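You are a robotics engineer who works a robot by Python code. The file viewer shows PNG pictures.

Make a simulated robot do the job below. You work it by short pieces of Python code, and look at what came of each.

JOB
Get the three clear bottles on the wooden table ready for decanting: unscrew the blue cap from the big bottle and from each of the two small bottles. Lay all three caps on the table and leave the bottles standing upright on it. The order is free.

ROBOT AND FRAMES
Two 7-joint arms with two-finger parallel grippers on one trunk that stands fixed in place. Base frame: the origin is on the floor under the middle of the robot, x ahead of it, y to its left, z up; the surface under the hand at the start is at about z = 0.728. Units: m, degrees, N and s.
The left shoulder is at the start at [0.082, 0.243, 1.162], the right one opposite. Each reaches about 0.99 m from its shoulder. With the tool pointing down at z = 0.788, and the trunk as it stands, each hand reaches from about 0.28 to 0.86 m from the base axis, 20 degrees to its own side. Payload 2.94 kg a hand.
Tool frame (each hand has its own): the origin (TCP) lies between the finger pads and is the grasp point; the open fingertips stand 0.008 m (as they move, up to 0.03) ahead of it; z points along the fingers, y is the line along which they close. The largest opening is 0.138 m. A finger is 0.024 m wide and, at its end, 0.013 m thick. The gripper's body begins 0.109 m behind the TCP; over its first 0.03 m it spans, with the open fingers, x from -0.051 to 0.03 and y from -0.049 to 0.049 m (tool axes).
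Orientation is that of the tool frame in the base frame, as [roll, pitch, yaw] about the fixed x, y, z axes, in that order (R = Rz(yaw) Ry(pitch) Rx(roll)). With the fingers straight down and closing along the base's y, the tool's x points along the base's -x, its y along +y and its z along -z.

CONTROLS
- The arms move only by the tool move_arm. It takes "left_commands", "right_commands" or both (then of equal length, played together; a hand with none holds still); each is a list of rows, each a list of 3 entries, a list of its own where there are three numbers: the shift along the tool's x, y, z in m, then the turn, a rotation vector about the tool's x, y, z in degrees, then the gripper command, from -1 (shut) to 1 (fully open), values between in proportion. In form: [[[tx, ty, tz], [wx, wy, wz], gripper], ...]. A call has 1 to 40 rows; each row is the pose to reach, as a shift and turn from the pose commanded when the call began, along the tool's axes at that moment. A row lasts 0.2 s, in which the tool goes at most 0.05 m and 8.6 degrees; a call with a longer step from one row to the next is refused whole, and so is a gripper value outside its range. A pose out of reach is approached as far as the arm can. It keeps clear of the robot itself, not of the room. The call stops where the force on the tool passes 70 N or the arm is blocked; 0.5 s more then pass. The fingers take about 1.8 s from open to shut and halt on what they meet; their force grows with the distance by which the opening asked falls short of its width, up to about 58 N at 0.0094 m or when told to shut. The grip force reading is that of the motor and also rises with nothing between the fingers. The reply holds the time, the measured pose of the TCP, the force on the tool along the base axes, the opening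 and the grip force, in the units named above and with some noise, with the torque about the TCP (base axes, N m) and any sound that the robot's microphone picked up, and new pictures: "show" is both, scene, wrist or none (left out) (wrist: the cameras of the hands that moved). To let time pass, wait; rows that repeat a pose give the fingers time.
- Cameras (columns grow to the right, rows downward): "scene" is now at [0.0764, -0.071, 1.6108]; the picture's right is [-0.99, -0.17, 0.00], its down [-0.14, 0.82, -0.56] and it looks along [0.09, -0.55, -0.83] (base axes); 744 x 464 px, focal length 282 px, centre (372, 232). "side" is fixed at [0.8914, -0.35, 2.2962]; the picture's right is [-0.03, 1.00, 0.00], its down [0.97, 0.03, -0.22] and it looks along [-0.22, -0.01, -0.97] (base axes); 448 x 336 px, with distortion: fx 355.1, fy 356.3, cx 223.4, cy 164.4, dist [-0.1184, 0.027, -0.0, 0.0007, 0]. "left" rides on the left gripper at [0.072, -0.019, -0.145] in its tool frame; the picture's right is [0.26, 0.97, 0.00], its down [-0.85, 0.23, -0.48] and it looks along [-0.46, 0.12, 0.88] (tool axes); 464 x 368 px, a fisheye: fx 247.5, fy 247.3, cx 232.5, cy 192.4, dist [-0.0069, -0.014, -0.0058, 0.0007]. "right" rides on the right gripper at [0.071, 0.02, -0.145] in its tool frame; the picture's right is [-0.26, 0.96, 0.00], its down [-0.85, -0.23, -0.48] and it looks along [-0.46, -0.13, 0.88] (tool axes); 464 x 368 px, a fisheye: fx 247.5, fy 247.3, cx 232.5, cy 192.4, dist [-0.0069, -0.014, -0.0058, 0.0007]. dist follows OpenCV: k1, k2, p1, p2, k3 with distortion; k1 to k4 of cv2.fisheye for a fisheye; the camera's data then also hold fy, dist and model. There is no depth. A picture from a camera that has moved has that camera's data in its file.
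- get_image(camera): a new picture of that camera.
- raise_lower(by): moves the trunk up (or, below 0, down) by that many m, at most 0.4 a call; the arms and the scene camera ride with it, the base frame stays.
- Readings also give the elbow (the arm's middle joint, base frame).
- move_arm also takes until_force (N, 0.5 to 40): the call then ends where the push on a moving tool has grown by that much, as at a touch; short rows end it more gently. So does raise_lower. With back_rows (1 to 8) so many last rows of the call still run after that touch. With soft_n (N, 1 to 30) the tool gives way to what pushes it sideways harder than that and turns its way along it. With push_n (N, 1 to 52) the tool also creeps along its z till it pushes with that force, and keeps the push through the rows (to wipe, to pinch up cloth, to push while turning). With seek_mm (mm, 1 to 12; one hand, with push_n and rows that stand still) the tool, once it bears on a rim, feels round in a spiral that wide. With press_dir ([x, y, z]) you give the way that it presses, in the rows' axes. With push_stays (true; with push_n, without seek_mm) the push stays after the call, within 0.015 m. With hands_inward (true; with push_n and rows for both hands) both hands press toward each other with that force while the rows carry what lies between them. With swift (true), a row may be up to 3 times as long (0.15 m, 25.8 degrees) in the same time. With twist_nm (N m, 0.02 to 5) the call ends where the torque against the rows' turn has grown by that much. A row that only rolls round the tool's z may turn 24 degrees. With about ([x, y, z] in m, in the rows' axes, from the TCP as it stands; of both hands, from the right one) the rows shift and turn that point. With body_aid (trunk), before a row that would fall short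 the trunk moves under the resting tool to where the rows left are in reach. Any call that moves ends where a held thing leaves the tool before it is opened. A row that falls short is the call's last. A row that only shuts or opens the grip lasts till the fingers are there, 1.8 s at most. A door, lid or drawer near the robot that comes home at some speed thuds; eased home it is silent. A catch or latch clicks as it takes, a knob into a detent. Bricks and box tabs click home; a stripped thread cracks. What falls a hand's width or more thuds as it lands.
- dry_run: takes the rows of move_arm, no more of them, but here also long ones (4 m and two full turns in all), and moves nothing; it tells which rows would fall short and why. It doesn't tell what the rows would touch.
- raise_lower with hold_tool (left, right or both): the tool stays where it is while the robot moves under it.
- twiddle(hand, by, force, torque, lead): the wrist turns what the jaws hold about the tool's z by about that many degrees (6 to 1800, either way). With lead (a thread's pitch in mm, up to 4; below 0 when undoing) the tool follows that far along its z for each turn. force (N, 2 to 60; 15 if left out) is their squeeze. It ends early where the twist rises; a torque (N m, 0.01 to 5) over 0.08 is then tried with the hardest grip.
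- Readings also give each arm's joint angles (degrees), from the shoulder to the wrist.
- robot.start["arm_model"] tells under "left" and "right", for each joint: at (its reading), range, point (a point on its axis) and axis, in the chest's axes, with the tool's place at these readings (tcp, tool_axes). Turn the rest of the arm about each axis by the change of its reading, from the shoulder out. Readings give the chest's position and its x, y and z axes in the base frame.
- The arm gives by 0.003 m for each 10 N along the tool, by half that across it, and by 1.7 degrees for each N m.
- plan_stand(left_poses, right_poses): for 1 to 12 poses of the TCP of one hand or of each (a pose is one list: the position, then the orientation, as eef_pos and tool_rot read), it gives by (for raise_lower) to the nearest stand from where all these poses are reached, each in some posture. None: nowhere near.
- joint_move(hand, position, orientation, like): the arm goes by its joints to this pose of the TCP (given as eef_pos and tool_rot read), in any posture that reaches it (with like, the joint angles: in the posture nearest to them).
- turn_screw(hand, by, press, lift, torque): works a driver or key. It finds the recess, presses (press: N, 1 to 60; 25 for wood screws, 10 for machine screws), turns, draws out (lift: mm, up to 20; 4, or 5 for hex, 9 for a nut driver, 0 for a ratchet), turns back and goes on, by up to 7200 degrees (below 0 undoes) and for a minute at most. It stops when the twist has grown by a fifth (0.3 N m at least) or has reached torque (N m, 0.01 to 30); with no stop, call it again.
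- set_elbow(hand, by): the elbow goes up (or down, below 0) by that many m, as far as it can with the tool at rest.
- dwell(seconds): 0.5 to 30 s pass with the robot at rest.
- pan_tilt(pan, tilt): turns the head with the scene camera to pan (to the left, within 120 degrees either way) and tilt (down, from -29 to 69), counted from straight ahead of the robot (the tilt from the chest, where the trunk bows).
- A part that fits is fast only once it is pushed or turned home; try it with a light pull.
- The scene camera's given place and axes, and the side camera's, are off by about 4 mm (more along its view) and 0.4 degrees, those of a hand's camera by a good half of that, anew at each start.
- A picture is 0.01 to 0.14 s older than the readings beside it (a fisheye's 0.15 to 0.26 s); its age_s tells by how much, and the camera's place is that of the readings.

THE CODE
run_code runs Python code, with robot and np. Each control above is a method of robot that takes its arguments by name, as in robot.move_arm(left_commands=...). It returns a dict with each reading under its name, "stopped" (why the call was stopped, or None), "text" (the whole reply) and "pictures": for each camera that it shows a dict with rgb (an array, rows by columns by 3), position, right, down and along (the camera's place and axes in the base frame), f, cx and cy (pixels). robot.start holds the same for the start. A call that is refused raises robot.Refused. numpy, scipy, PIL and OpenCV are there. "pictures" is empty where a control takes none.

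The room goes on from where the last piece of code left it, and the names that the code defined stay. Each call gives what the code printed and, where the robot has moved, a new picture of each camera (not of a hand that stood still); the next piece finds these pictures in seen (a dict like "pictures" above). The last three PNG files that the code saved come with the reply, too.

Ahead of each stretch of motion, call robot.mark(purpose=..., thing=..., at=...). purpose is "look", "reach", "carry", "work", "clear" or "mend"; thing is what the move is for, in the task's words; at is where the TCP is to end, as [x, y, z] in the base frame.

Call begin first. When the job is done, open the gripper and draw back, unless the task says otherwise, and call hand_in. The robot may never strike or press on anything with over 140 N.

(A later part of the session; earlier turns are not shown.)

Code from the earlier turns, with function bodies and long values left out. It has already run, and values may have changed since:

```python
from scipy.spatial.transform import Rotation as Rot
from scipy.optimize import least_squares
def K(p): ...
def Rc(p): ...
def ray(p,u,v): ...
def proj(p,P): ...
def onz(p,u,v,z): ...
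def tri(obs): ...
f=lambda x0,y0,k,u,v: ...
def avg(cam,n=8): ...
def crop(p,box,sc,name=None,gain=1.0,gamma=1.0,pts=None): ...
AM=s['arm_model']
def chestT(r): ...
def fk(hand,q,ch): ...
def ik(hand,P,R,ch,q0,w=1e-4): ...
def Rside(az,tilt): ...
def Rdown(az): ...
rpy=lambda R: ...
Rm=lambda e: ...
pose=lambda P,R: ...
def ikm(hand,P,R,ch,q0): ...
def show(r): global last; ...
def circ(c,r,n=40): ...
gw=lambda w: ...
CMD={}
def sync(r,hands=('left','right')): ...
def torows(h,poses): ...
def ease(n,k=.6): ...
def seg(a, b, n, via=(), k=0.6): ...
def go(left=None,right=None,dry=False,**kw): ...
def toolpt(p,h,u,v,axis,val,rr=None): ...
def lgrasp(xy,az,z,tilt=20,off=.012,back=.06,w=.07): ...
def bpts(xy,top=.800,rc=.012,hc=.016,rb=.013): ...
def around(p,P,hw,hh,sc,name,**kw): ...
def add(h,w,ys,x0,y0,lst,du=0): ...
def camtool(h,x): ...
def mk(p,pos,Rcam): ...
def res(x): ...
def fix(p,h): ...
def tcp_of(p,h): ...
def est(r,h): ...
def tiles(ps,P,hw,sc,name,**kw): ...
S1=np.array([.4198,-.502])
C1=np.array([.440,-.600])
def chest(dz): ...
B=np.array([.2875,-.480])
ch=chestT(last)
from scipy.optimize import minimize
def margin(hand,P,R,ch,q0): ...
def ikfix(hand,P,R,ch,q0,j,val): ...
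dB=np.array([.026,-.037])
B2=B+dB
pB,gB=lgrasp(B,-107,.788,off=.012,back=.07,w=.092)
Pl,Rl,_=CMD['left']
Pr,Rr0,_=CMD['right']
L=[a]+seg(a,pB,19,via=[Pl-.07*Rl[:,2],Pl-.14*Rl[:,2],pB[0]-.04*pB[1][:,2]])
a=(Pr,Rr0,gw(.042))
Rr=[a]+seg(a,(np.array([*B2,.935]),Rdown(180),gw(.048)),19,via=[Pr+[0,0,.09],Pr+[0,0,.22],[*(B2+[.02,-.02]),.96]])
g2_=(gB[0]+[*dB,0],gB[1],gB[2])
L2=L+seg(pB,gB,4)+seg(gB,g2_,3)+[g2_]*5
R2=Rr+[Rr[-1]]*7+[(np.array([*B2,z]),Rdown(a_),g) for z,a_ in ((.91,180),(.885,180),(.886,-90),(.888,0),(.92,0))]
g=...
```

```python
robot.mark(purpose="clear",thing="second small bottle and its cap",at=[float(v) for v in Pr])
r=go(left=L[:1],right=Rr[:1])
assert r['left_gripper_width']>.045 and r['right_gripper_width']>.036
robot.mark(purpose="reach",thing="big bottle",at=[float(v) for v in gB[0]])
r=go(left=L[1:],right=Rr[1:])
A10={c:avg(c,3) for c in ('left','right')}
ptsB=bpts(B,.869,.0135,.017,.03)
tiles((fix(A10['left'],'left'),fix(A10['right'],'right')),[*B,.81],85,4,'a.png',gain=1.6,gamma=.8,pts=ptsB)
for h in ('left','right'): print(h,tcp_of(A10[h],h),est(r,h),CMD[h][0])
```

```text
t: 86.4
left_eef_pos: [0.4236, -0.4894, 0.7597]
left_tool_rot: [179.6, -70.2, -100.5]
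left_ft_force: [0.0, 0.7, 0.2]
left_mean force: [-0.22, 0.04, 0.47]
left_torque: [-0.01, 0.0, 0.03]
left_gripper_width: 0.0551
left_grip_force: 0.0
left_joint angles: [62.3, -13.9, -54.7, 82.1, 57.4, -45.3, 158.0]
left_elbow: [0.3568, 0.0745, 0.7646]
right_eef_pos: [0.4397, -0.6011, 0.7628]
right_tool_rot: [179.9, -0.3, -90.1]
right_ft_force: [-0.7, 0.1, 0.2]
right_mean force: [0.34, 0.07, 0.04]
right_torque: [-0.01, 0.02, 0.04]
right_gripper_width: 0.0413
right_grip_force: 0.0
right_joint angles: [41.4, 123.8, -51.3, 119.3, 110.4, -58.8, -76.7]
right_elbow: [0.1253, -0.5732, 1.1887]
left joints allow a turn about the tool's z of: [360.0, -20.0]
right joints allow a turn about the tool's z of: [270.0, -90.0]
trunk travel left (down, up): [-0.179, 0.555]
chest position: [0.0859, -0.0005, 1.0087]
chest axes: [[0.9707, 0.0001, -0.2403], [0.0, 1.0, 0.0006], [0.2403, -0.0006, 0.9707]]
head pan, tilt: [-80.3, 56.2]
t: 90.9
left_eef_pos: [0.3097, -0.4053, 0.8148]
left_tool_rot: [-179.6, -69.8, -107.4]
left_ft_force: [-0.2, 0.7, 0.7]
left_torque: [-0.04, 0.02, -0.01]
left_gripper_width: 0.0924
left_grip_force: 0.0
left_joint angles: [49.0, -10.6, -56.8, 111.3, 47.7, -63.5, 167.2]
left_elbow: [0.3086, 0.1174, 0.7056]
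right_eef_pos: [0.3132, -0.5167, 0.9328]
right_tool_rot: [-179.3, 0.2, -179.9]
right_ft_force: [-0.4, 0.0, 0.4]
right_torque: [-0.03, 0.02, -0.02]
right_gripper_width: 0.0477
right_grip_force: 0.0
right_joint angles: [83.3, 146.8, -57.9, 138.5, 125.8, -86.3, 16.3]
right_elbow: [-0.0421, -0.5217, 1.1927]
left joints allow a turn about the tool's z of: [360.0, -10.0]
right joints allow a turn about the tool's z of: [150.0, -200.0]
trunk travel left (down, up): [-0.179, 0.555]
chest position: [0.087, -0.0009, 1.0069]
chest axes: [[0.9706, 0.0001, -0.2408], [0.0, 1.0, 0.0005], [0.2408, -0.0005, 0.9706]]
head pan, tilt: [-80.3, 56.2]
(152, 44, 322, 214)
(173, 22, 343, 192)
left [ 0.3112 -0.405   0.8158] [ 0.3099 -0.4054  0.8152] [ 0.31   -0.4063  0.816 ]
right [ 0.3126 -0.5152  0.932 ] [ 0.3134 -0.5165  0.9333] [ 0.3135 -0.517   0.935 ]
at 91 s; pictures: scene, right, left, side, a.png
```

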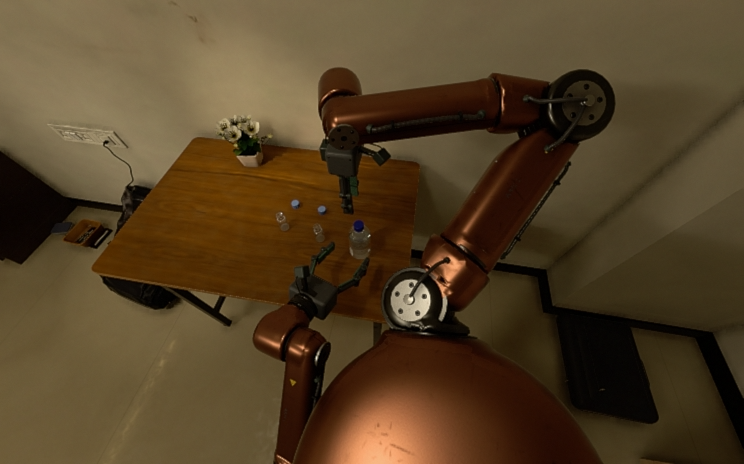

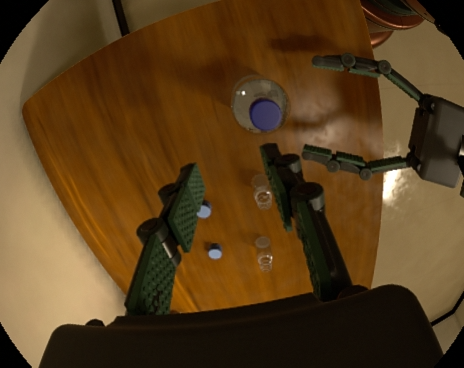

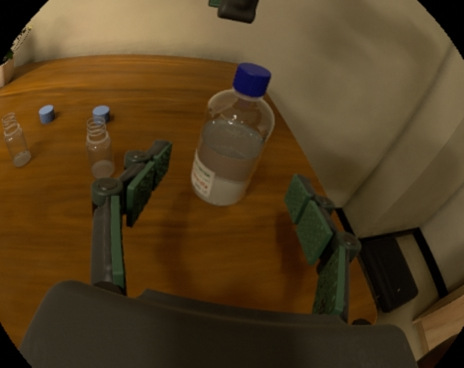

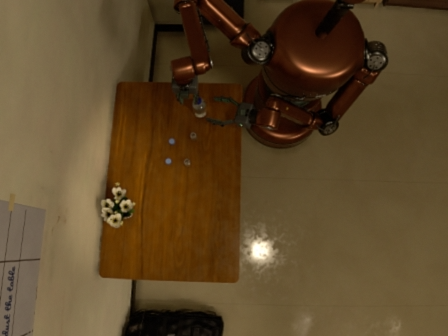

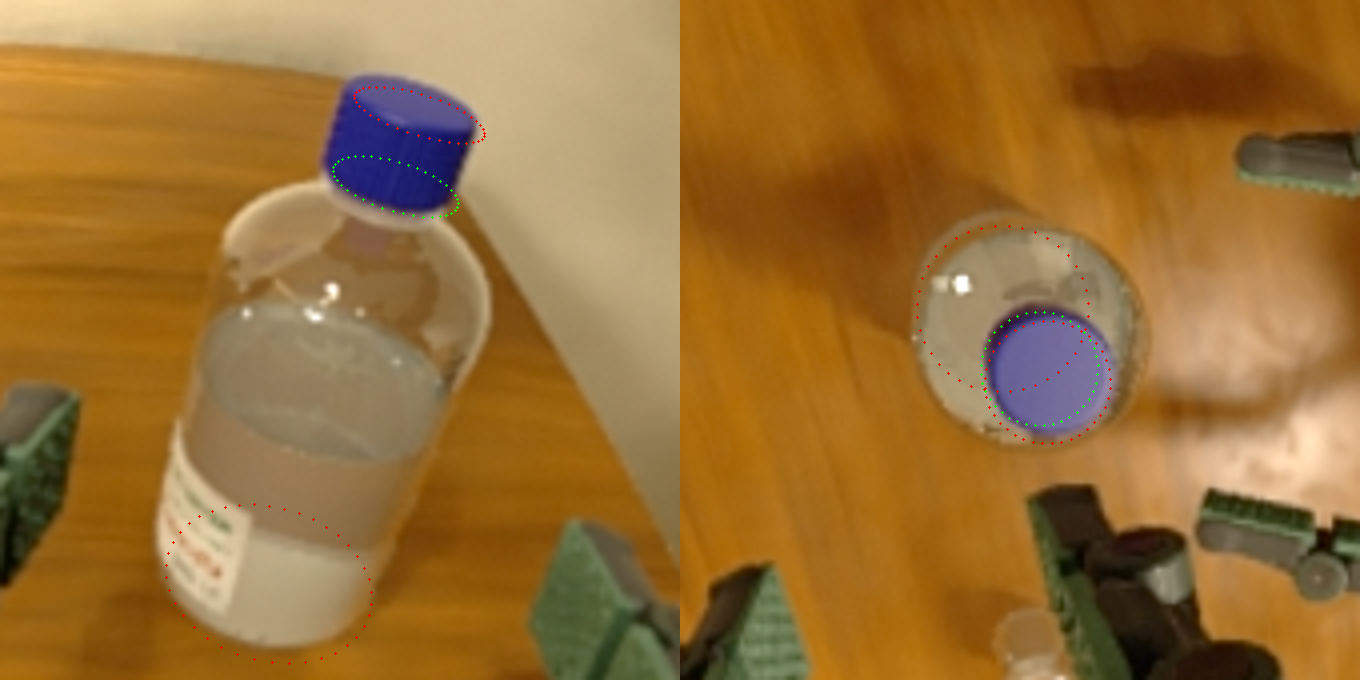

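```python
print(tri([(fix(A10['left'],'left'),*f(152,44,4,411,104)),(fix(A10['right'],'right'),*f(173,22,4,1051-680,375))]))
_,gB=lgrasp(B+[0,-.0005],-107,.788,off=.012,w=.08)
robot.mark(purpose="reach",thing="big bottle",at=[float(v) for v in gB[0]])
L=seg(CMD['left'],gB,7)+[(gB[0],gB[1],gw(.07)),(gB[0],gB[1],gw(.053))]
r=go(left=L)
print(est(r,'left'),CMD['left'][0])
```

```text
(array([ 0.2883, -0.4801,  0.8702]), [array([1.6, 0.8]), array([-0.6,  3.1])])
t: 94.0
left_eef_pos: [0.2917, -0.4679, 0.7918]
left_tool_rot: [-179.6, -70.3, -106.9]
left_ft_force: [0.5, 0.5, 1.7]
left_mean force: [0.62, 0.22, 0.34]
left_torque: [-0.03, -0.03, 0.04]
left_gripper_width: 0.061
left_grip_force: 40.8
left_joint angles: [50.8, -16.5, -61.4, 99.8, 44.8, -55.8, 166.6]
left_elbow: [0.2995, 0.078, 0.7202]
right_eef_pos: [0.3136, -0.5166, 0.9326]
right_tool_rot: [-179.3, 0.2, -179.8]
right_ft_force: [0.3, -0.2, -0.6]
right_mean force: [0.09, -0.05, 0.13]
right_torque: [0.01, -0.05, 0.03]
right_gripper_width: 0.0477
right_grip_force: 0.1
right_joint angles: [83.2, 146.8, -58.0, 138.5, 125.8, -86.2, 16.3]
right_elbow: [-0.045, -0.523, 1.1942]
left joints allow a turn about the tool's z of: [360.0, 0.0]
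trunk travel left (down, up): [-0.179, 0.555]
chest position: [0.0871, -0.0008, 1.0074]
chest axes: [[0.9707, 0.0002, -0.2405], [-0.0001, 1.0, 0.0004], [0.2405, -0.0004, 0.9707]]
head pan, tilt: [-80.3, 56.2]
[ 0.2914 -0.468   0.7922] [ 0.2908 -0.4697  0.7921]
at 94 s; pictures: scene, left, side
```

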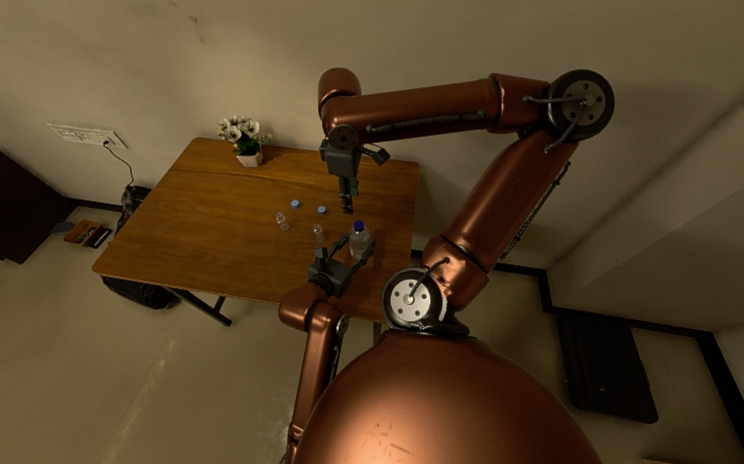

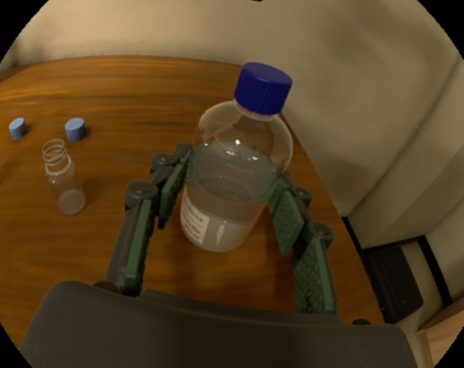

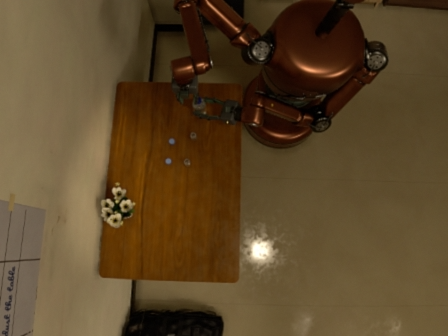

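```python
for az in (-102,-104,-107):
    _,gB2=lgrasp(B2+[0,-.0005],az,.7878,off=.012,w=.053)
    L=seg(CMD['left'],gB2,9,via=[CMD['left'][0]+[0,0,.014],gB2[0]+[0,0,.014]],k=.8)
    if 'every row' in go(left=L,dry=True)['text']: break
print(az)
robot.mark(purpose="carry",thing="big bottle",at=[float(v) for v in gB2[0]])
r=go(left=L)
A11={c:avg(c,3) for c in ('left','right')}
ptsB=bpts(B2,.869,.0135,.017,.0305)
tiles((fix(A11['left'],'left'),fix(A11['right'],'right')),[*B2,.86],45,6,'a.png',gain=1.6,gamma=.8,pts=ptsB)
for h in ('left','right'): print(h,tcp_of(A11[h],h),est(r,h),CMD[h][0])
```

```text
every row is in reach
-102
t: 96.3
left_eef_pos: [0.317, -0.5048, 0.7944]
left_tool_rot: [179.8, -70.0, -101.8]
left_ft_force: [0.3, -0.1, -2.5]
left_torque: [0.04, -0.02, 0.04]
left_gripper_width: 0.061
left_grip_force: 40.6
left_joint angles: [56.3, -18.9, -62.2, 91.9, 41.1, -49.7, 172.6]
left_elbow: [0.3152, 0.056, 0.7457]
right_eef_pos: [0.3134, -0.5168, 0.9326]
right_tool_rot: [-179.3, 0.2, -179.8]
right_ft_force: [-0.8, 0.1, -0.1]
right_torque: [0.04, -0.01, -0.04]
right_gripper_width: 0.0477
right_grip_force: 0.1
right_joint angles: [83.2, 146.7, -58.0, 138.6, 125.7, -86.2, 16.3]
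right_elbow: [-0.045, -0.523, 1.1942]
left joints allow a turn about the tool's z of: [360.0, 0.0]
trunk travel left (down, up): [-0.179, 0.555]
chest position: [0.0861, -0.0009, 1.0077]
chest axes: [[0.9708, 0.0002, -0.24], [0.0, 1.0, 0.0006], [0.24, -0.0006, 0.9708]]
head pan, tilt: [-80.3, 56.2]
(219, 46, 309, 136)
(185, 106, 275, 196)
left [ 0.3172 -0.5068  0.794 ] [ 0.3163 -0.5049  0.7937] [ 0.3158 -0.5065  0.7919]
right [ 0.3129 -0.5153  0.9318] [ 0.3131 -0.5164  0.933 ] [ 0.3135 -0.517   0.935 ]
at 96 s; pictures: scene, left, side, a.png
```

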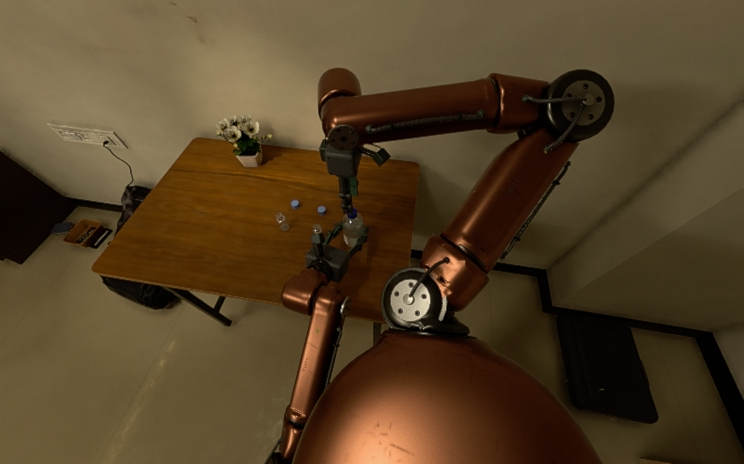

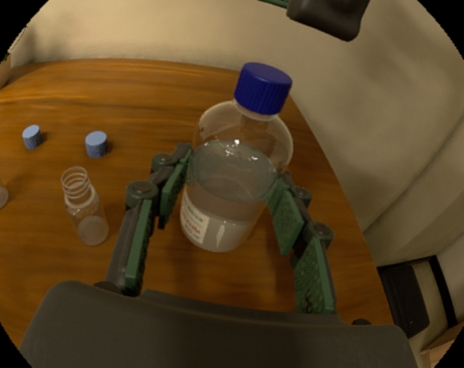

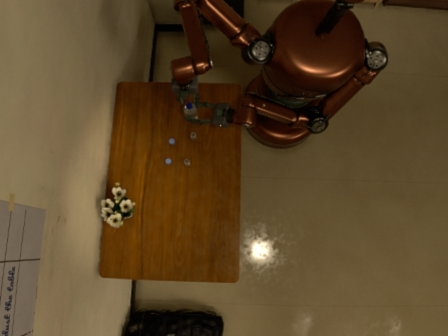

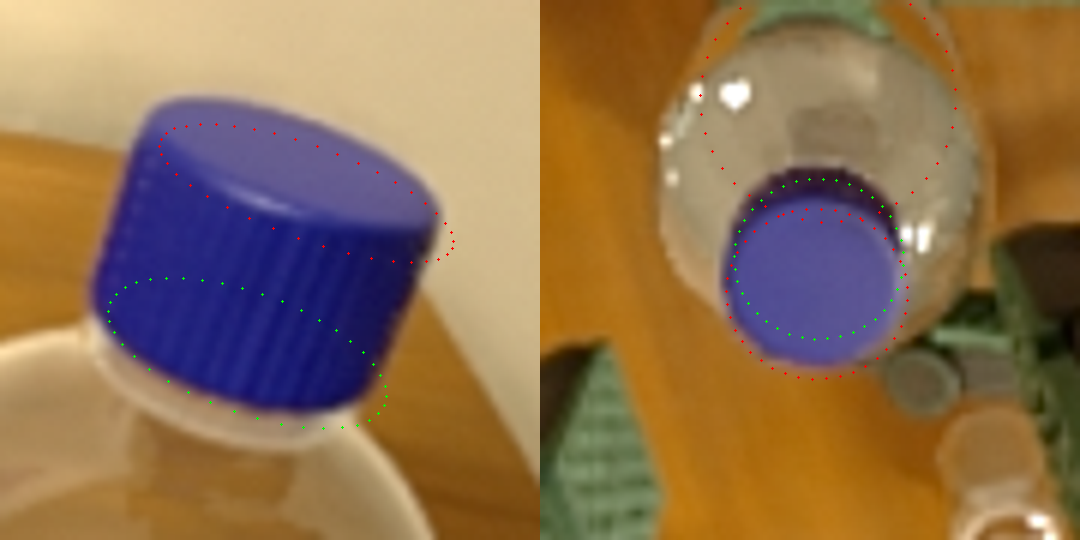

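```python
T=(np.array([.3133,-.5172,.888]),Rdown(180),gw(.040))
gl=(gB2[0]-[0,0,.003],gB2[1],gB2[2])
robot.mark(purpose="reach",thing="blue cap of the big bottle",at=[float(v) for v in T[0]])
r=go(left=seg(CMD['left'],gl,3)+[gl]*3,right=seg(CMD['right'],T,6))
A12={c:avg(c,3) for c in ('left','right')}
crop(A12['left'],(195,30,335,170),7,'a.png',gain=1.8,gamma=.7)
crop(A12['right'],(160,116,300,236),7,'b.png',gain=1.8,gamma=.7)
for h in ('left','right'): print(h,tcp_of(A12[h],h),est(r,h),CMD[h][0])
```

```text
t: 98.1
left_eef_pos: [0.3154, -0.5044, 0.7922]
left_tool_rot: [-179.7, -70.2, -102.1]
left_ft_force: [0.8, 0.9, 5.5]
left_torque: [0.02, -0.04, 0.01]
left_gripper_width: 0.061
left_grip_force: 40.6
left_joint angles: [56.0, -18.8, -62.3, 91.9, 41.1, -49.3, 172.3]
left_elbow: [0.3102, 0.0573, 0.7439]
right_eef_pos: [0.3131, -0.5177, 0.8864]
right_tool_rot: [-179.4, 0.1, -179.9]
right_ft_force: [0.1, 0.3, -0.1]
right_torque: [0.02, 0.03, 0.02]
right_gripper_width: 0.0404
right_grip_force: 0.1
right_joint angles: [80.8, 146.5, -64.8, 142.3, 120.0, -78.4, 16.7]
right_elbow: [-0.0399, -0.5218, 1.1979]
left joints allow a turn about the tool's z of: [360.0, 0.0]
right joints allow a turn about the tool's z of: [150.0, -190.0]
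trunk travel left (down, up): [-0.179, 0.555]
chest position: [0.0859, -0.0005, 1.0078]
chest axes: [[0.9708, 0.0, -0.2399], [0.0, 1.0, 0.0001], [0.2399, -0.0001, 0.9708]]
head pan, tilt: [-80.3, 56.2]
left [ 0.3152 -0.5042  0.793 ] [ 0.3155 -0.5044  0.7923] [ 0.3158 -0.5065  0.7889]
right [ 0.3132 -0.5169  0.8875] [ 0.3129 -0.5172  0.8866] [ 0.3133 -0.5172  0.888 ]
at 98 s; pictures: scene, right, side, a.png, b.png
```

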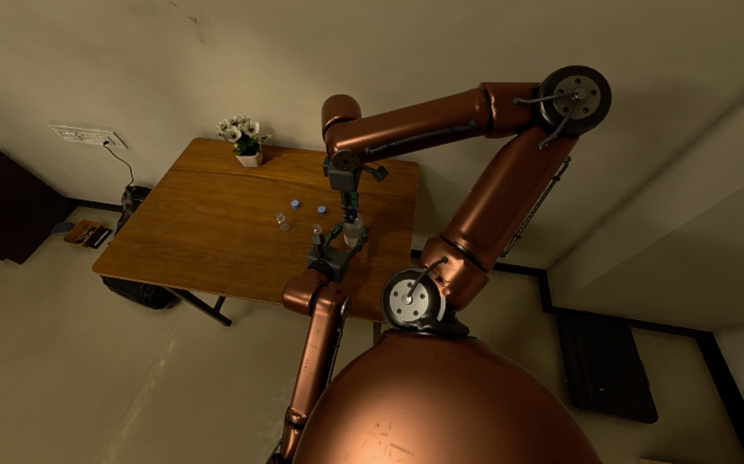

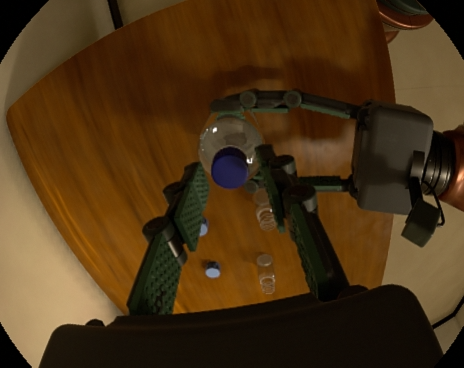

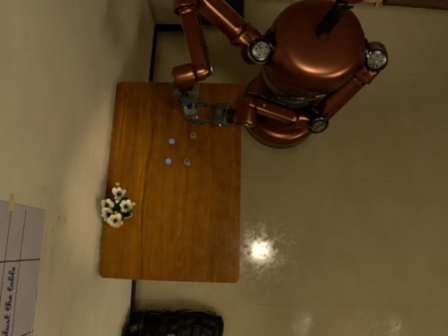

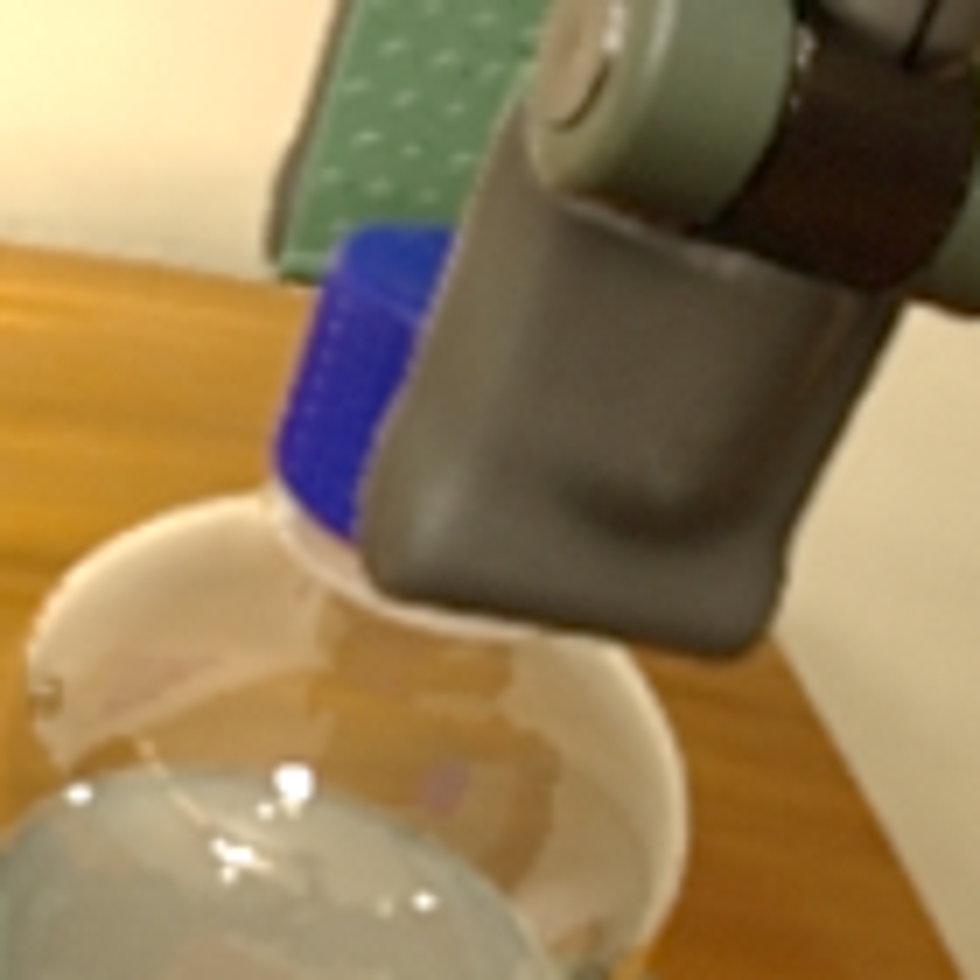

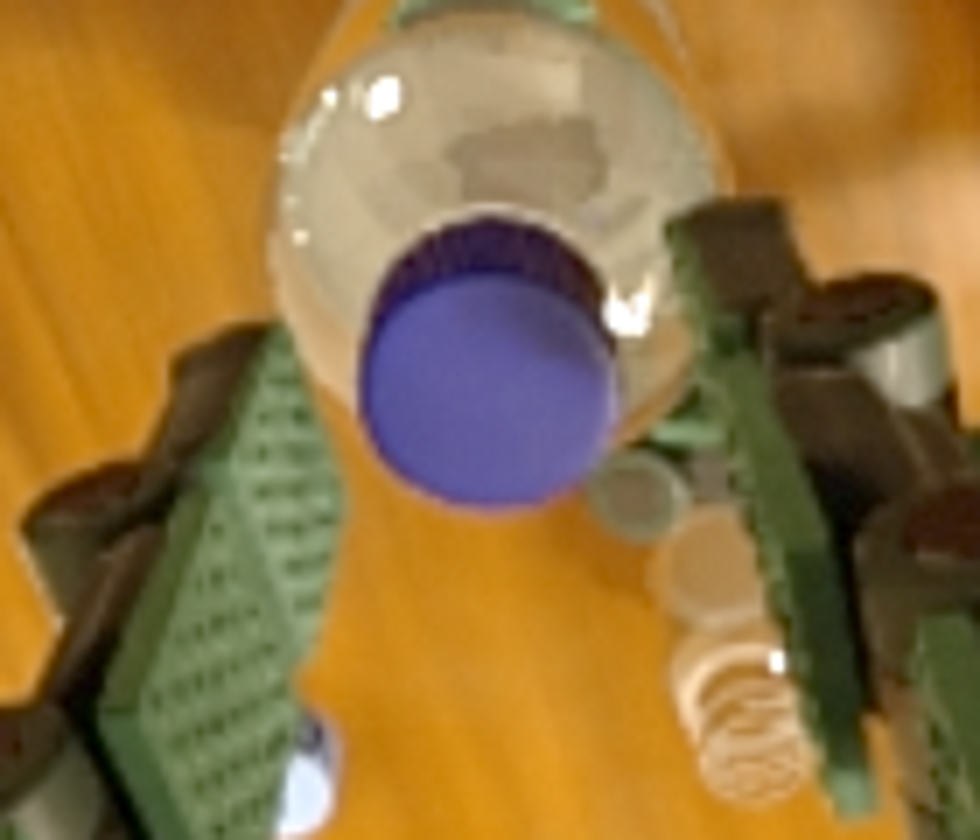

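```python
T=(np.array([.3119,-.5176,.8878]),Rdown(180),gw(.034))
robot.mark(purpose="work",thing="blue cap of the big bottle",at=[float(v) for v in T[0]])
r=go(right=[T,(T[0],T[1],gw(.016))])
assert not r['stopped'] and np.linalg.norm(r['right_ft_force'])<12
r=robot.twiddle(hand='right',by=-1080,force=58,torque=1.5,lead=-3); show(r)
for h in ('left','right'): print(h,est(r,h),CMD[h][0])
A13={c:avg(c,3) for c in ('left','right')}
crop(A13['left'],(150,20,350,270),4,'a.png',gain=1.8,gamma=.7)
crop(A13['right'],(160,116,300,236),7,'b.png',gain=1.8,gamma=.7);
```

```text
t: 99.2
left_eef_pos: [0.3154, -0.5044, 0.7922]
left_tool_rot: [-179.8, -70.2, -102.1]
left_ft_force: [1.3, 1.7, 4.8]
left_torque: [0.0, -0.07, 0.01]
left_gripper_width: 0.061
left_grip_force: 40.4
left_joint angles: [56.0, -18.9, -62.3, 91.9, 41.1, -49.3, 172.3]
left_elbow: [0.3102, 0.0573, 0.7439]
right_eef_pos: [0.3131, -0.5177, 0.8864]
right_tool_rot: [-179.4, 0.1, -179.9]
right_ft_force: [0.3, -0.3, 0.2]
right_torque: [-0.02, 0.0, -0.01]
right_gripper_width: 0.0265
right_grip_force: 47.1
right_joint angles: [80.9, 146.7, -64.9, 142.3, 120.0, -78.4, 16.5]
right_elbow: [-0.0399, -0.5218, 1.1979]
right joints allow a turn about the tool's z of: [150.0, -190.0]
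trunk travel left (down, up): [-0.179, 0.555]
chest position: [0.086, -0.0005, 1.0077]
chest axes: [[0.9708, 0.0001, -0.2399], [0.0, 1.0, 0.0001], [0.2399, -0.0001, 0.9708]]
head pan, tilt: [-80.3, 56.2]
t: 119.6
left_eef_pos: [0.3157, -0.505, 0.7934]
left_tool_rot: [-179.8, -70.2, -102.1]
left_ft_force: [0.3, 0.3, 5.5]
left_torque: [-0.03, -0.07, -0.02]
left_gripper_width: 0.061
left_grip_force: 40.2
left_joint angles: [56.0, -18.9, -62.4, 91.8, 41.1, -49.2, 172.2]
left_elbow: [0.3142, 0.0585, 0.7432]
right_eef_pos: [0.3125, -0.5174, 0.897]
right_tool_rot: [179.8, -0.2, -10.5]
right_ft_force: [-1.1, 0.7, 0.0]
right_torque: [0.0, -0.03, 0.0]
right_gripper_width: 0.0265
right_grip_force: 57.6
right_joint angles: [96.6, 144.4, -72.4, 142.1, 117.5, -88.4, -149.2]
right_elbow: [-0.0462, -0.5496, 1.1454]
trunk travel left (down, up): [-0.179, 0.555]
chest position: [0.0859, -0.0006, 1.0077]
chest axes: [[0.9708, 0.0001, -0.2399], [0.0, 1.0, 0.0003], [0.2399, -0.0003, 0.9708]]
head pan, tilt: [-80.3, 56.2]
fingers rolled: -530.0
strokes: 4
stopped: it has come off its thread and is still held
left [ 0.3151 -0.5051  0.7928] [ 0.3158 -0.5065  0.7889]
right [ 0.3125 -0.517   0.8966] [ 0.3119 -0.5176  0.8878]
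at 120 s; pictures: scene, right, side, a.png, b.png
```

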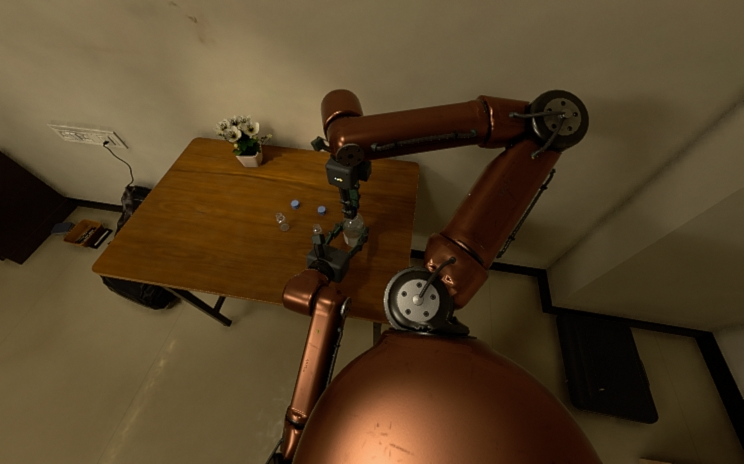

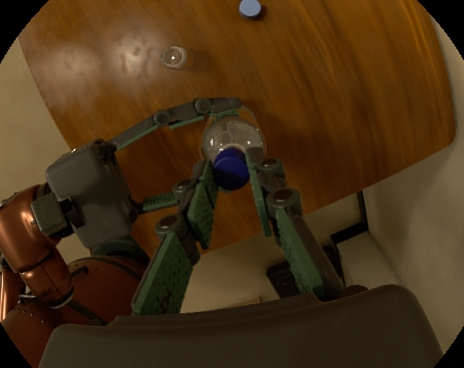

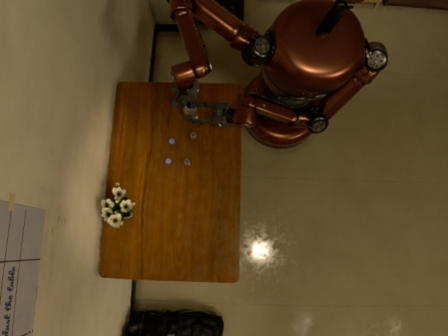

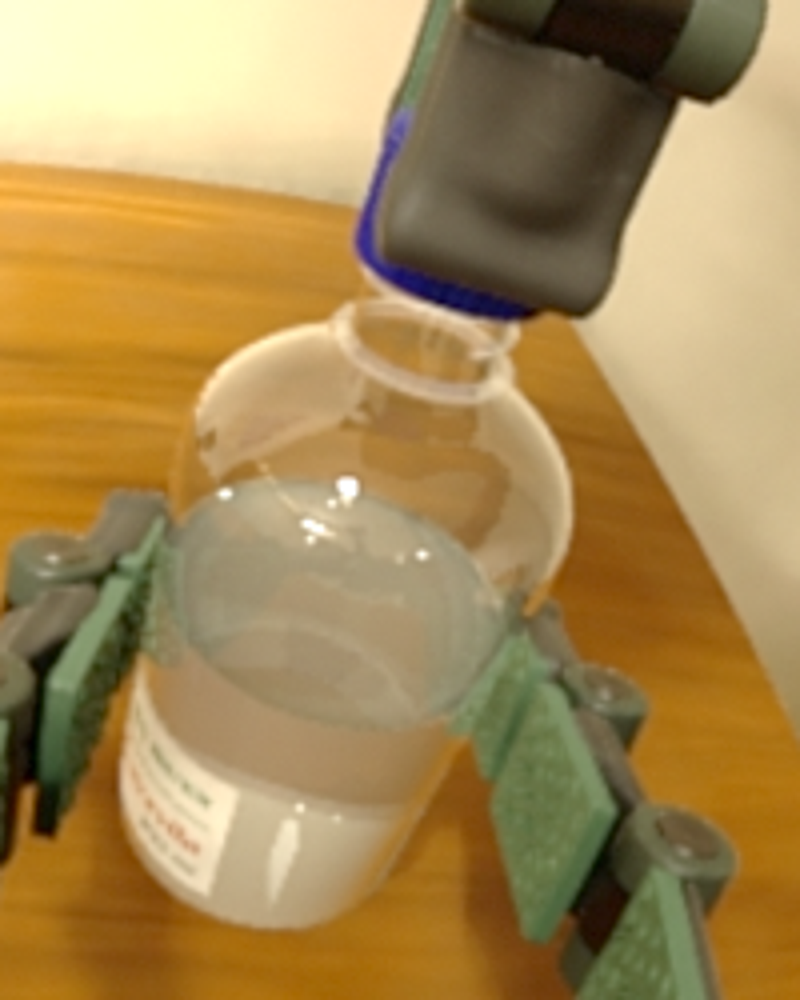

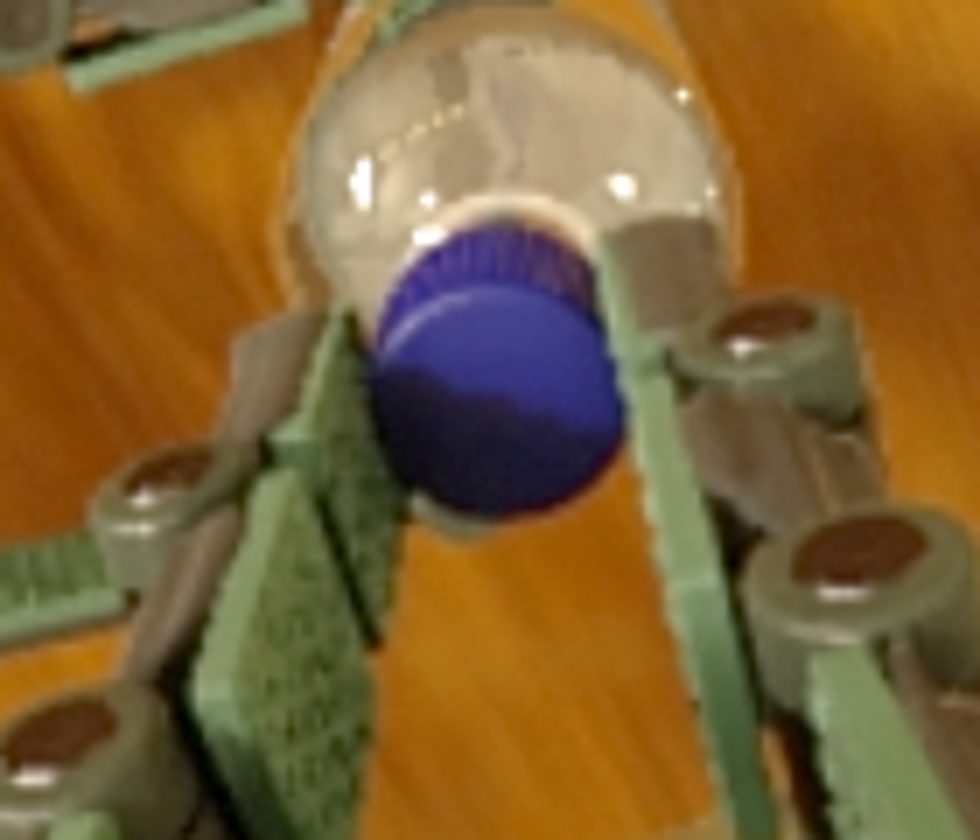

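```python
Rb=Rdown(-10)
CMD['right']=(np.array([.3122,-.5174,.8975]),Rb,-1.0)
CB=np.array([.350,-.650])
T1=(CMD['right'][0]+[0,0,.022],Rb,-1.0); T2=(np.array([*CB,.774]),Rb,-1.0); T3=(np.array([*CB,.756]),Rb,-1.0)
s1_=seg(CMD['right'],T1,4); s2_=seg(T1,T2,14,via=[[.335,-.60,.945],[*CB,.90]]); s3_=seg(T2,T3,9,k=0)
for P,_,_ in s2_: print(P,round(np.hypot(*(P[:2]-B2)),3))
assert 'every row' in go(right=s1_+s2_+s3_,dry=True)['text']
robot.mark(purpose="carry",thing="blue cap of the big bottle",at=[*map(float,CB),.763])
r=go(right=s1_,until_force=6)
assert not r['stopped'] and r['right_gripper_width']>.023
r=go(right=s2_)
assert not r['stopped']
r=go(right=s3_,until_force=2.5)
print(est(r,'left'),est(r,'right'))
A14={c:avg(c,3) for c in ('left','right')}
crop(A14['left'],(0,0,464,368),2,'a.png',gain=1.8,gamma=.7);
```

```text
[ 0.3147 -0.5265  0.9221] 0.01
[ 0.3182 -0.539   0.9247] 0.022
[ 0.3223 -0.5537  0.9263] 0.038
[ 0.3268 -0.5697  0.9257] 0.054
[ 0.3313 -0.5857  0.9221] 0.071
[ 0.3357 -0.601   0.9148] 0.087
[ 0.3397 -0.6147  0.9036] 0.101
[ 0.343  -0.6263  0.8884] 0.113
[ 0.3457 -0.6354  0.8699] 0.123
[ 0.3476 -0.6421  0.8491] 0.13
[ 0.3489 -0.6464  0.8273] 0.134
[ 0.3496 -0.6488  0.8062] 0.137
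[ 0.3499 -0.6498  0.7878] 0.138
[ 0.35  -0.65   0.774] 0.138
every row is in reach
t: 121.0
left_eef_pos: [0.3157, -0.505, 0.7934]
left_tool_rot: [-179.8, -70.2, -102.1]
left_ft_force: [0.8, -0.1, 5.2]
left_torque: [0.0, -0.03, 0.0]
left_gripper_width: 0.061
left_grip_force: 40.6
left_joint angles: [56.0, -18.9, -62.4, 91.8, 41.1, -49.2, 172.2]
left_elbow: [0.3142, 0.0585, 0.7432]
right_eef_pos: [0.3126, -0.5176, 0.9176]
right_tool_rot: [179.8, -0.2, -10.5]
right_ft_force: [0.7, -0.4, 0.1]
right_torque: [-0.02, -0.02, 0.04]
right_gripper_width: 0.0265
right_grip_force: 57.9
right_joint angles: [97.0, 144.1, -68.8, 140.4, 120.3, -91.6, -149.2]
right_elbow: [-0.0427, -0.5477, 1.1472]
right joints allow a turn about the tool's z of: [320.0, -20.0]
trunk travel left (down, up): [-0.179, 0.555]
chest position: [0.0859, -0.0006, 1.0077]
chest axes: [[0.9708, 0.0001, -0.2399], [0.0, 1.0, 0.0003], [0.2399, -0.0003, 0.9708]]
head pan, tilt: [-80.3, 56.2]
t: 124.3
left_eef_pos: [0.3157, -0.5049, 0.7934]
left_tool_rot: [-179.8, -70.2, -102.1]
left_ft_force: [-0.1, -0.9, 5.1]
left_torque: [-0.01, -0.02, 0.0]
left_gripper_width: 0.061
left_grip_force: 40.5
left_joint angles: [56.0, -18.9, -62.3, 91.8, 41.1, -49.2, 172.2]
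left_elbow: [0.3142, 0.0585, 0.7432]
right_eef_pos: [0.3513, -0.6504, 0.7733]
right_tool_rot: [179.8, -0.2, -10.5]
right_ft_force: [1.2, -0.5, 0.4]
right_torque: [0.0, 0.0, -0.02]
right_gripper_width: 0.0265
right_grip_force: 58.1
right_joint angles: [88.6, 133.8, -96.1, 122.4, 102.5, -68.0, -165.4]
right_elbow: [0.0199, -0.5779, 1.1516]
right joints allow a turn about the tool's z of: [340.0, 0.0]
trunk travel left (down, up): [-0.179, 0.555]
chest position: [0.086, -0.0007, 1.0075]
chest axes: [[0.9707, 0.0001, -0.2401], [0.0, 1.0, 0.0003], [0.2401, -0.0003, 0.9707]]
head pan, tilt: [-80.3, 56.2]
t: 126.0
left_eef_pos: [0.3159, -0.5051, 0.7934]
left_tool_rot: [-179.9, -70.3, -102.0]
left_ft_force: [-0.4, 0.5, -1.7]
left_torque: [-0.01, 0.03, -0.01]
left_gripper_width: 0.061
left_grip_force: 40.2
left_joint angles: [56.0, -19.0, -62.3, 91.8, 41.1, -49.4, 172.2]
left_elbow: [0.3142, 0.0585, 0.7432]
right_eef_pos: [0.3498, -0.6507, 0.7646]
right_tool_rot: [179.8, -0.2, -10.5]
right_ft_force: [0.1, -1.2, 2.6]
right_torque: [0.0, 0.02, 0.0]
right_gripper_width: 0.0265
right_grip_force: 57.5
right_joint angles: [88.0, 133.5, -96.8, 122.6, 102.0, -66.7, -165.2]
right_elbow: [0.0227, -0.5775, 1.1519]
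right joints allow a turn about the tool's z of: [340.0, 0.0]
trunk travel left (down, up): [-0.179, 0.555]
chest position: [0.0862, -0.0009, 1.0074]
chest axes: [[0.9707, 0.0001, -0.2404], [0.0, 1.0, 0.0005], [0.2404, -0.0005, 0.9707]]
head pan, tilt: [-80.3, 56.2]
stopped in row 6 (right hand): the force on the tool changed by as much as was asked; the commanded pose now lies on the row's line, as far along as the tool got
STOPPED stopped in row 6 (right hand): the force on the tool changed by as much as was asked; the commanded pose now lies on the row's line, as far along as the tool got
[ 0.3152 -0.5054  0.7928] [ 0.3501 -0.6508  0.7649]
at 126 s; pictures: scene, right, side, a.png
```

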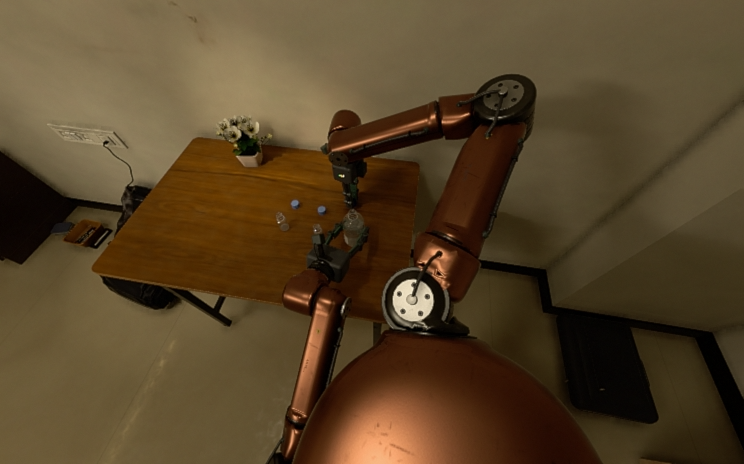

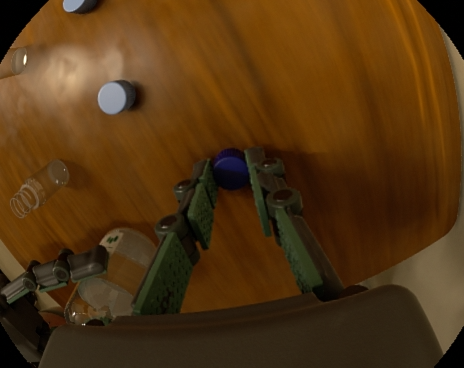

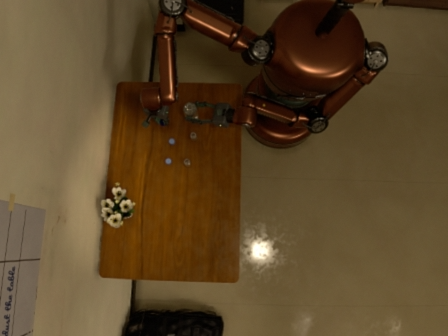

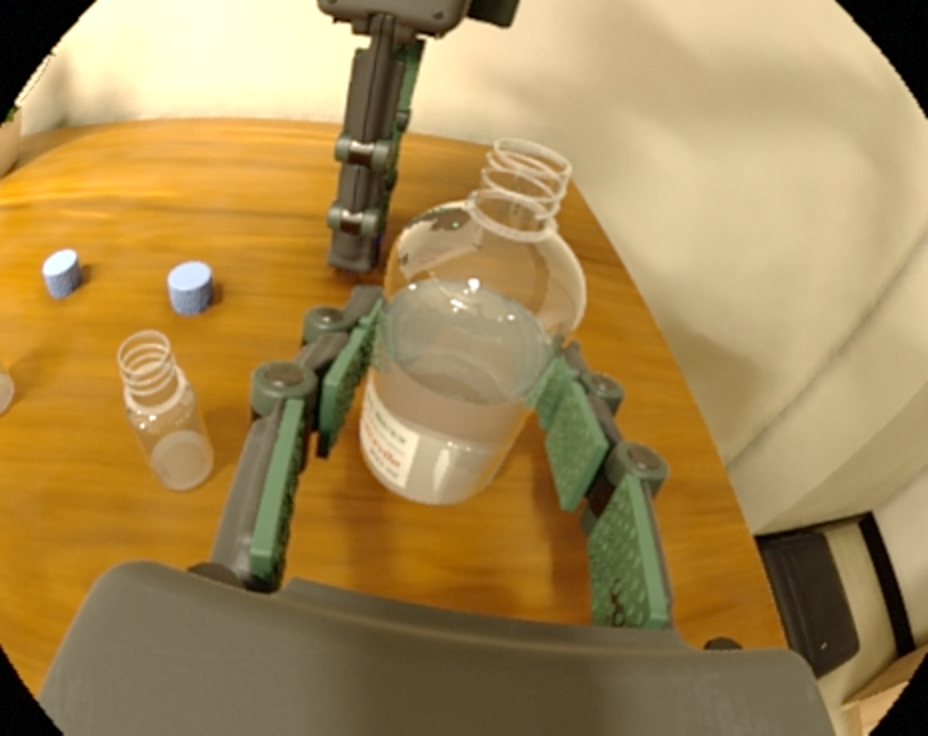

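```python
CMD['right']=(np.array([*CB,.7646]),Rb,-1.0)
CMD['left']=(np.array([.3155,-.5053,.7925]),CMD['left'][1],CMD['left'][2])
Pl,Rl,_=CMD['left']; Pr,Rr0,_=CMD['right']
aL=(Pl,Rl,gw(.085)); aR=(Pr,Rr0,gw(.046))
L=seg(aL,(Pl-.125*Rl[:,2]+[0,0,.015],Rl,gw(.09)),12)
Rr=seg(aR,(Pr+[.03,0,.17],Rr0,gw(.07)),12,via=[Pr+[0,0,.10]])
t=go(left=L,right=Rr,dry=True)['text']
if 'every row' in t:
    robot.mark(purpose="clear",thing="big bottle and its cap",at=[float(v) for v in L[-1][0]])
    r=go(left=[aL],right=[aR])
    assert r['left_gripper_width']>.078 and r['right_gripper_width']>.04
    r=go(left=L,right=Rr)
    A15={c:avg(c,3) for c in ('left','right','scene')}
    crop(A15['left'],(0,0,464,300),2,'a.png',gain=1.8,gamma=.7)
    crop(A15['scene'],(250,170,400,270),7,'b.png',gain=1.8,gamma=.8)
```

```text
every row is in reach
t: 126.7
left_eef_pos: [0.3159, -0.5047, 0.7932]
left_tool_rot: [-179.9, -70.3, -102.0]
left_ft_force: [-0.3, 0.4, -0.3]
left_mean force: [0.09, 0.49, -0.35]
left_torque: [-0.02, 0.01, 0.0]
left_gripper_width: 0.0852
left_grip_force: 0.0
left_joint angles: [55.9, -18.9, -62.3, 91.9, 41.1, -49.4, 172.2]
left_elbow: [0.3142, 0.0585, 0.7432]
right_eef_pos: [0.3499, -0.6503, 0.7646]
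right_tool_rot: [179.8, -0.1, -10.5]
right_ft_force: [-0.3, 0.1, 0.5]
right_mean force: [-0.07, -0.36, 0.56]
right_torque: [-0.02, 0.01, -0.01]
right_gripper_width: 0.0455
right_grip_force: 0.1
right_joint angles: [88.0, 133.5, -96.8, 122.7, 102.0, -66.7, -165.2]
right_elbow: [0.0227, -0.5775, 1.1519]
left joints allow a turn about the tool's z of: [360.0, 0.0]
right joints allow a turn about the tool's z of: [340.0, 0.0]
trunk travel left (down, up): [-0.179, 0.555]
chest position: [0.0862, -0.0009, 1.0075]
chest axes: [[0.9707, 0.0002, -0.2403], [0.0, 1.0, 0.0006], [0.2403, -0.0005, 0.9707]]
head pan, tilt: [-80.3, 56.2]
t: 129.7
left_eef_pos: [0.3399, -0.3902, 0.8482]
left_tool_rot: [-179.9, -70.2, -101.9]
left_ft_force: [-0.6, -0.3, -0.4]
left_torque: [-0.01, 0.01, 0.02]
left_gripper_width: 0.0878
left_grip_force: 0.0
left_joint angles: [50.0, -10.5, -53.5, 114.7, 43.8, -66.7, 172.6]
left_elbow: [0.3151, 0.116, 0.7094]
right_eef_pos: [0.3793, -0.6494, 0.9357]
right_tool_rot: [179.7, -0.3, -10.3]
right_ft_force: [-0.5, -0.4, 0.4]
right_torque: [-0.01, 0.0, 0.02]
right_gripper_width: 0.0688
right_grip_force: 0.0
right_joint angles: [93.3, 132.5, -73.2, 113.0, 113.2, -94.3, -165.5]
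right_elbow: [0.029, -0.5768, 1.153]
left joints allow a turn about the tool's z of: [360.0, 0.0]
right joints allow a turn about the tool's z of: [350.0, 0.0]
trunk travel left (down, up): [-0.179, 0.555]
chest position: [0.0858, -0.0009, 1.0082]
chest axes: [[0.9709, 0.0001, -0.2394], [0.0, 1.0, 0.0006], [0.2394, -0.0005, 0.9709]]
head pan, tilt: [-80.3, 56.2]
at 130 s; pictures: scene, right, left, side, a.png, b.png
```

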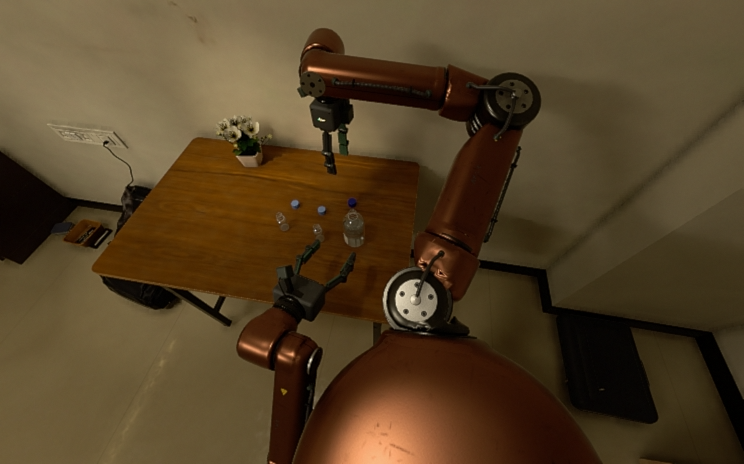

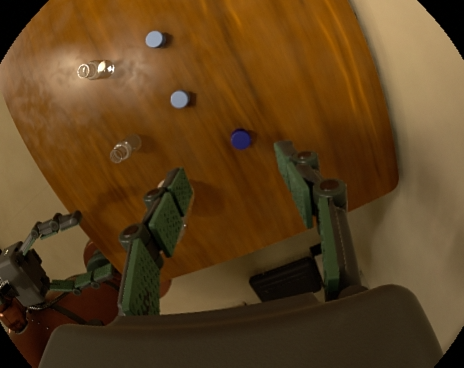

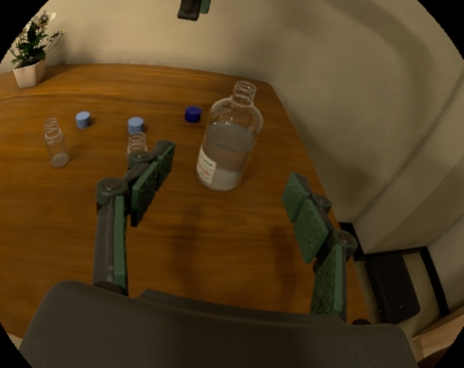

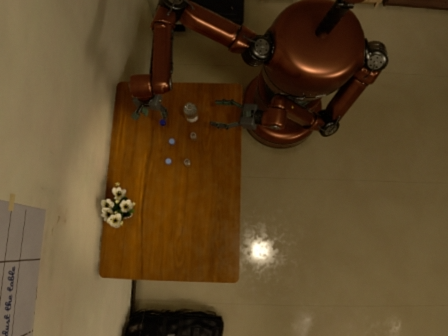

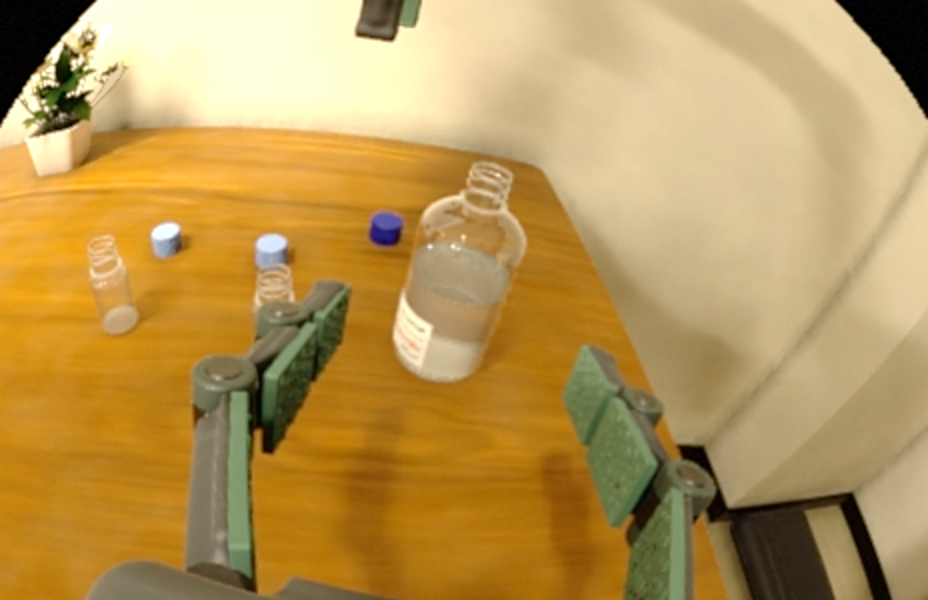

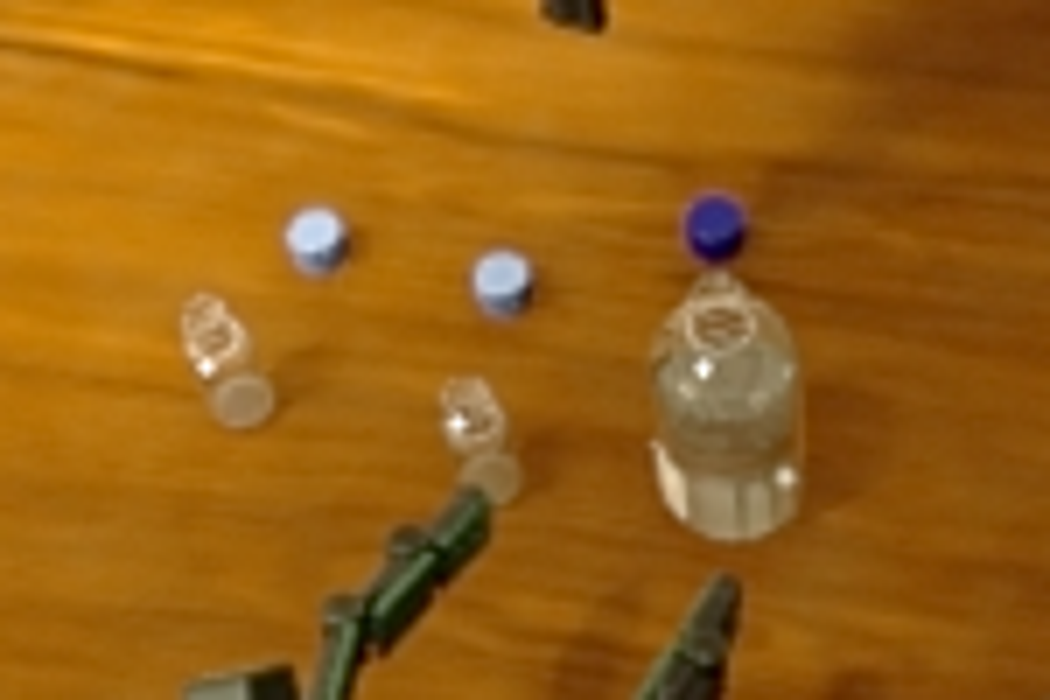

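Request:
hand_in()

```text
Handed in.
```

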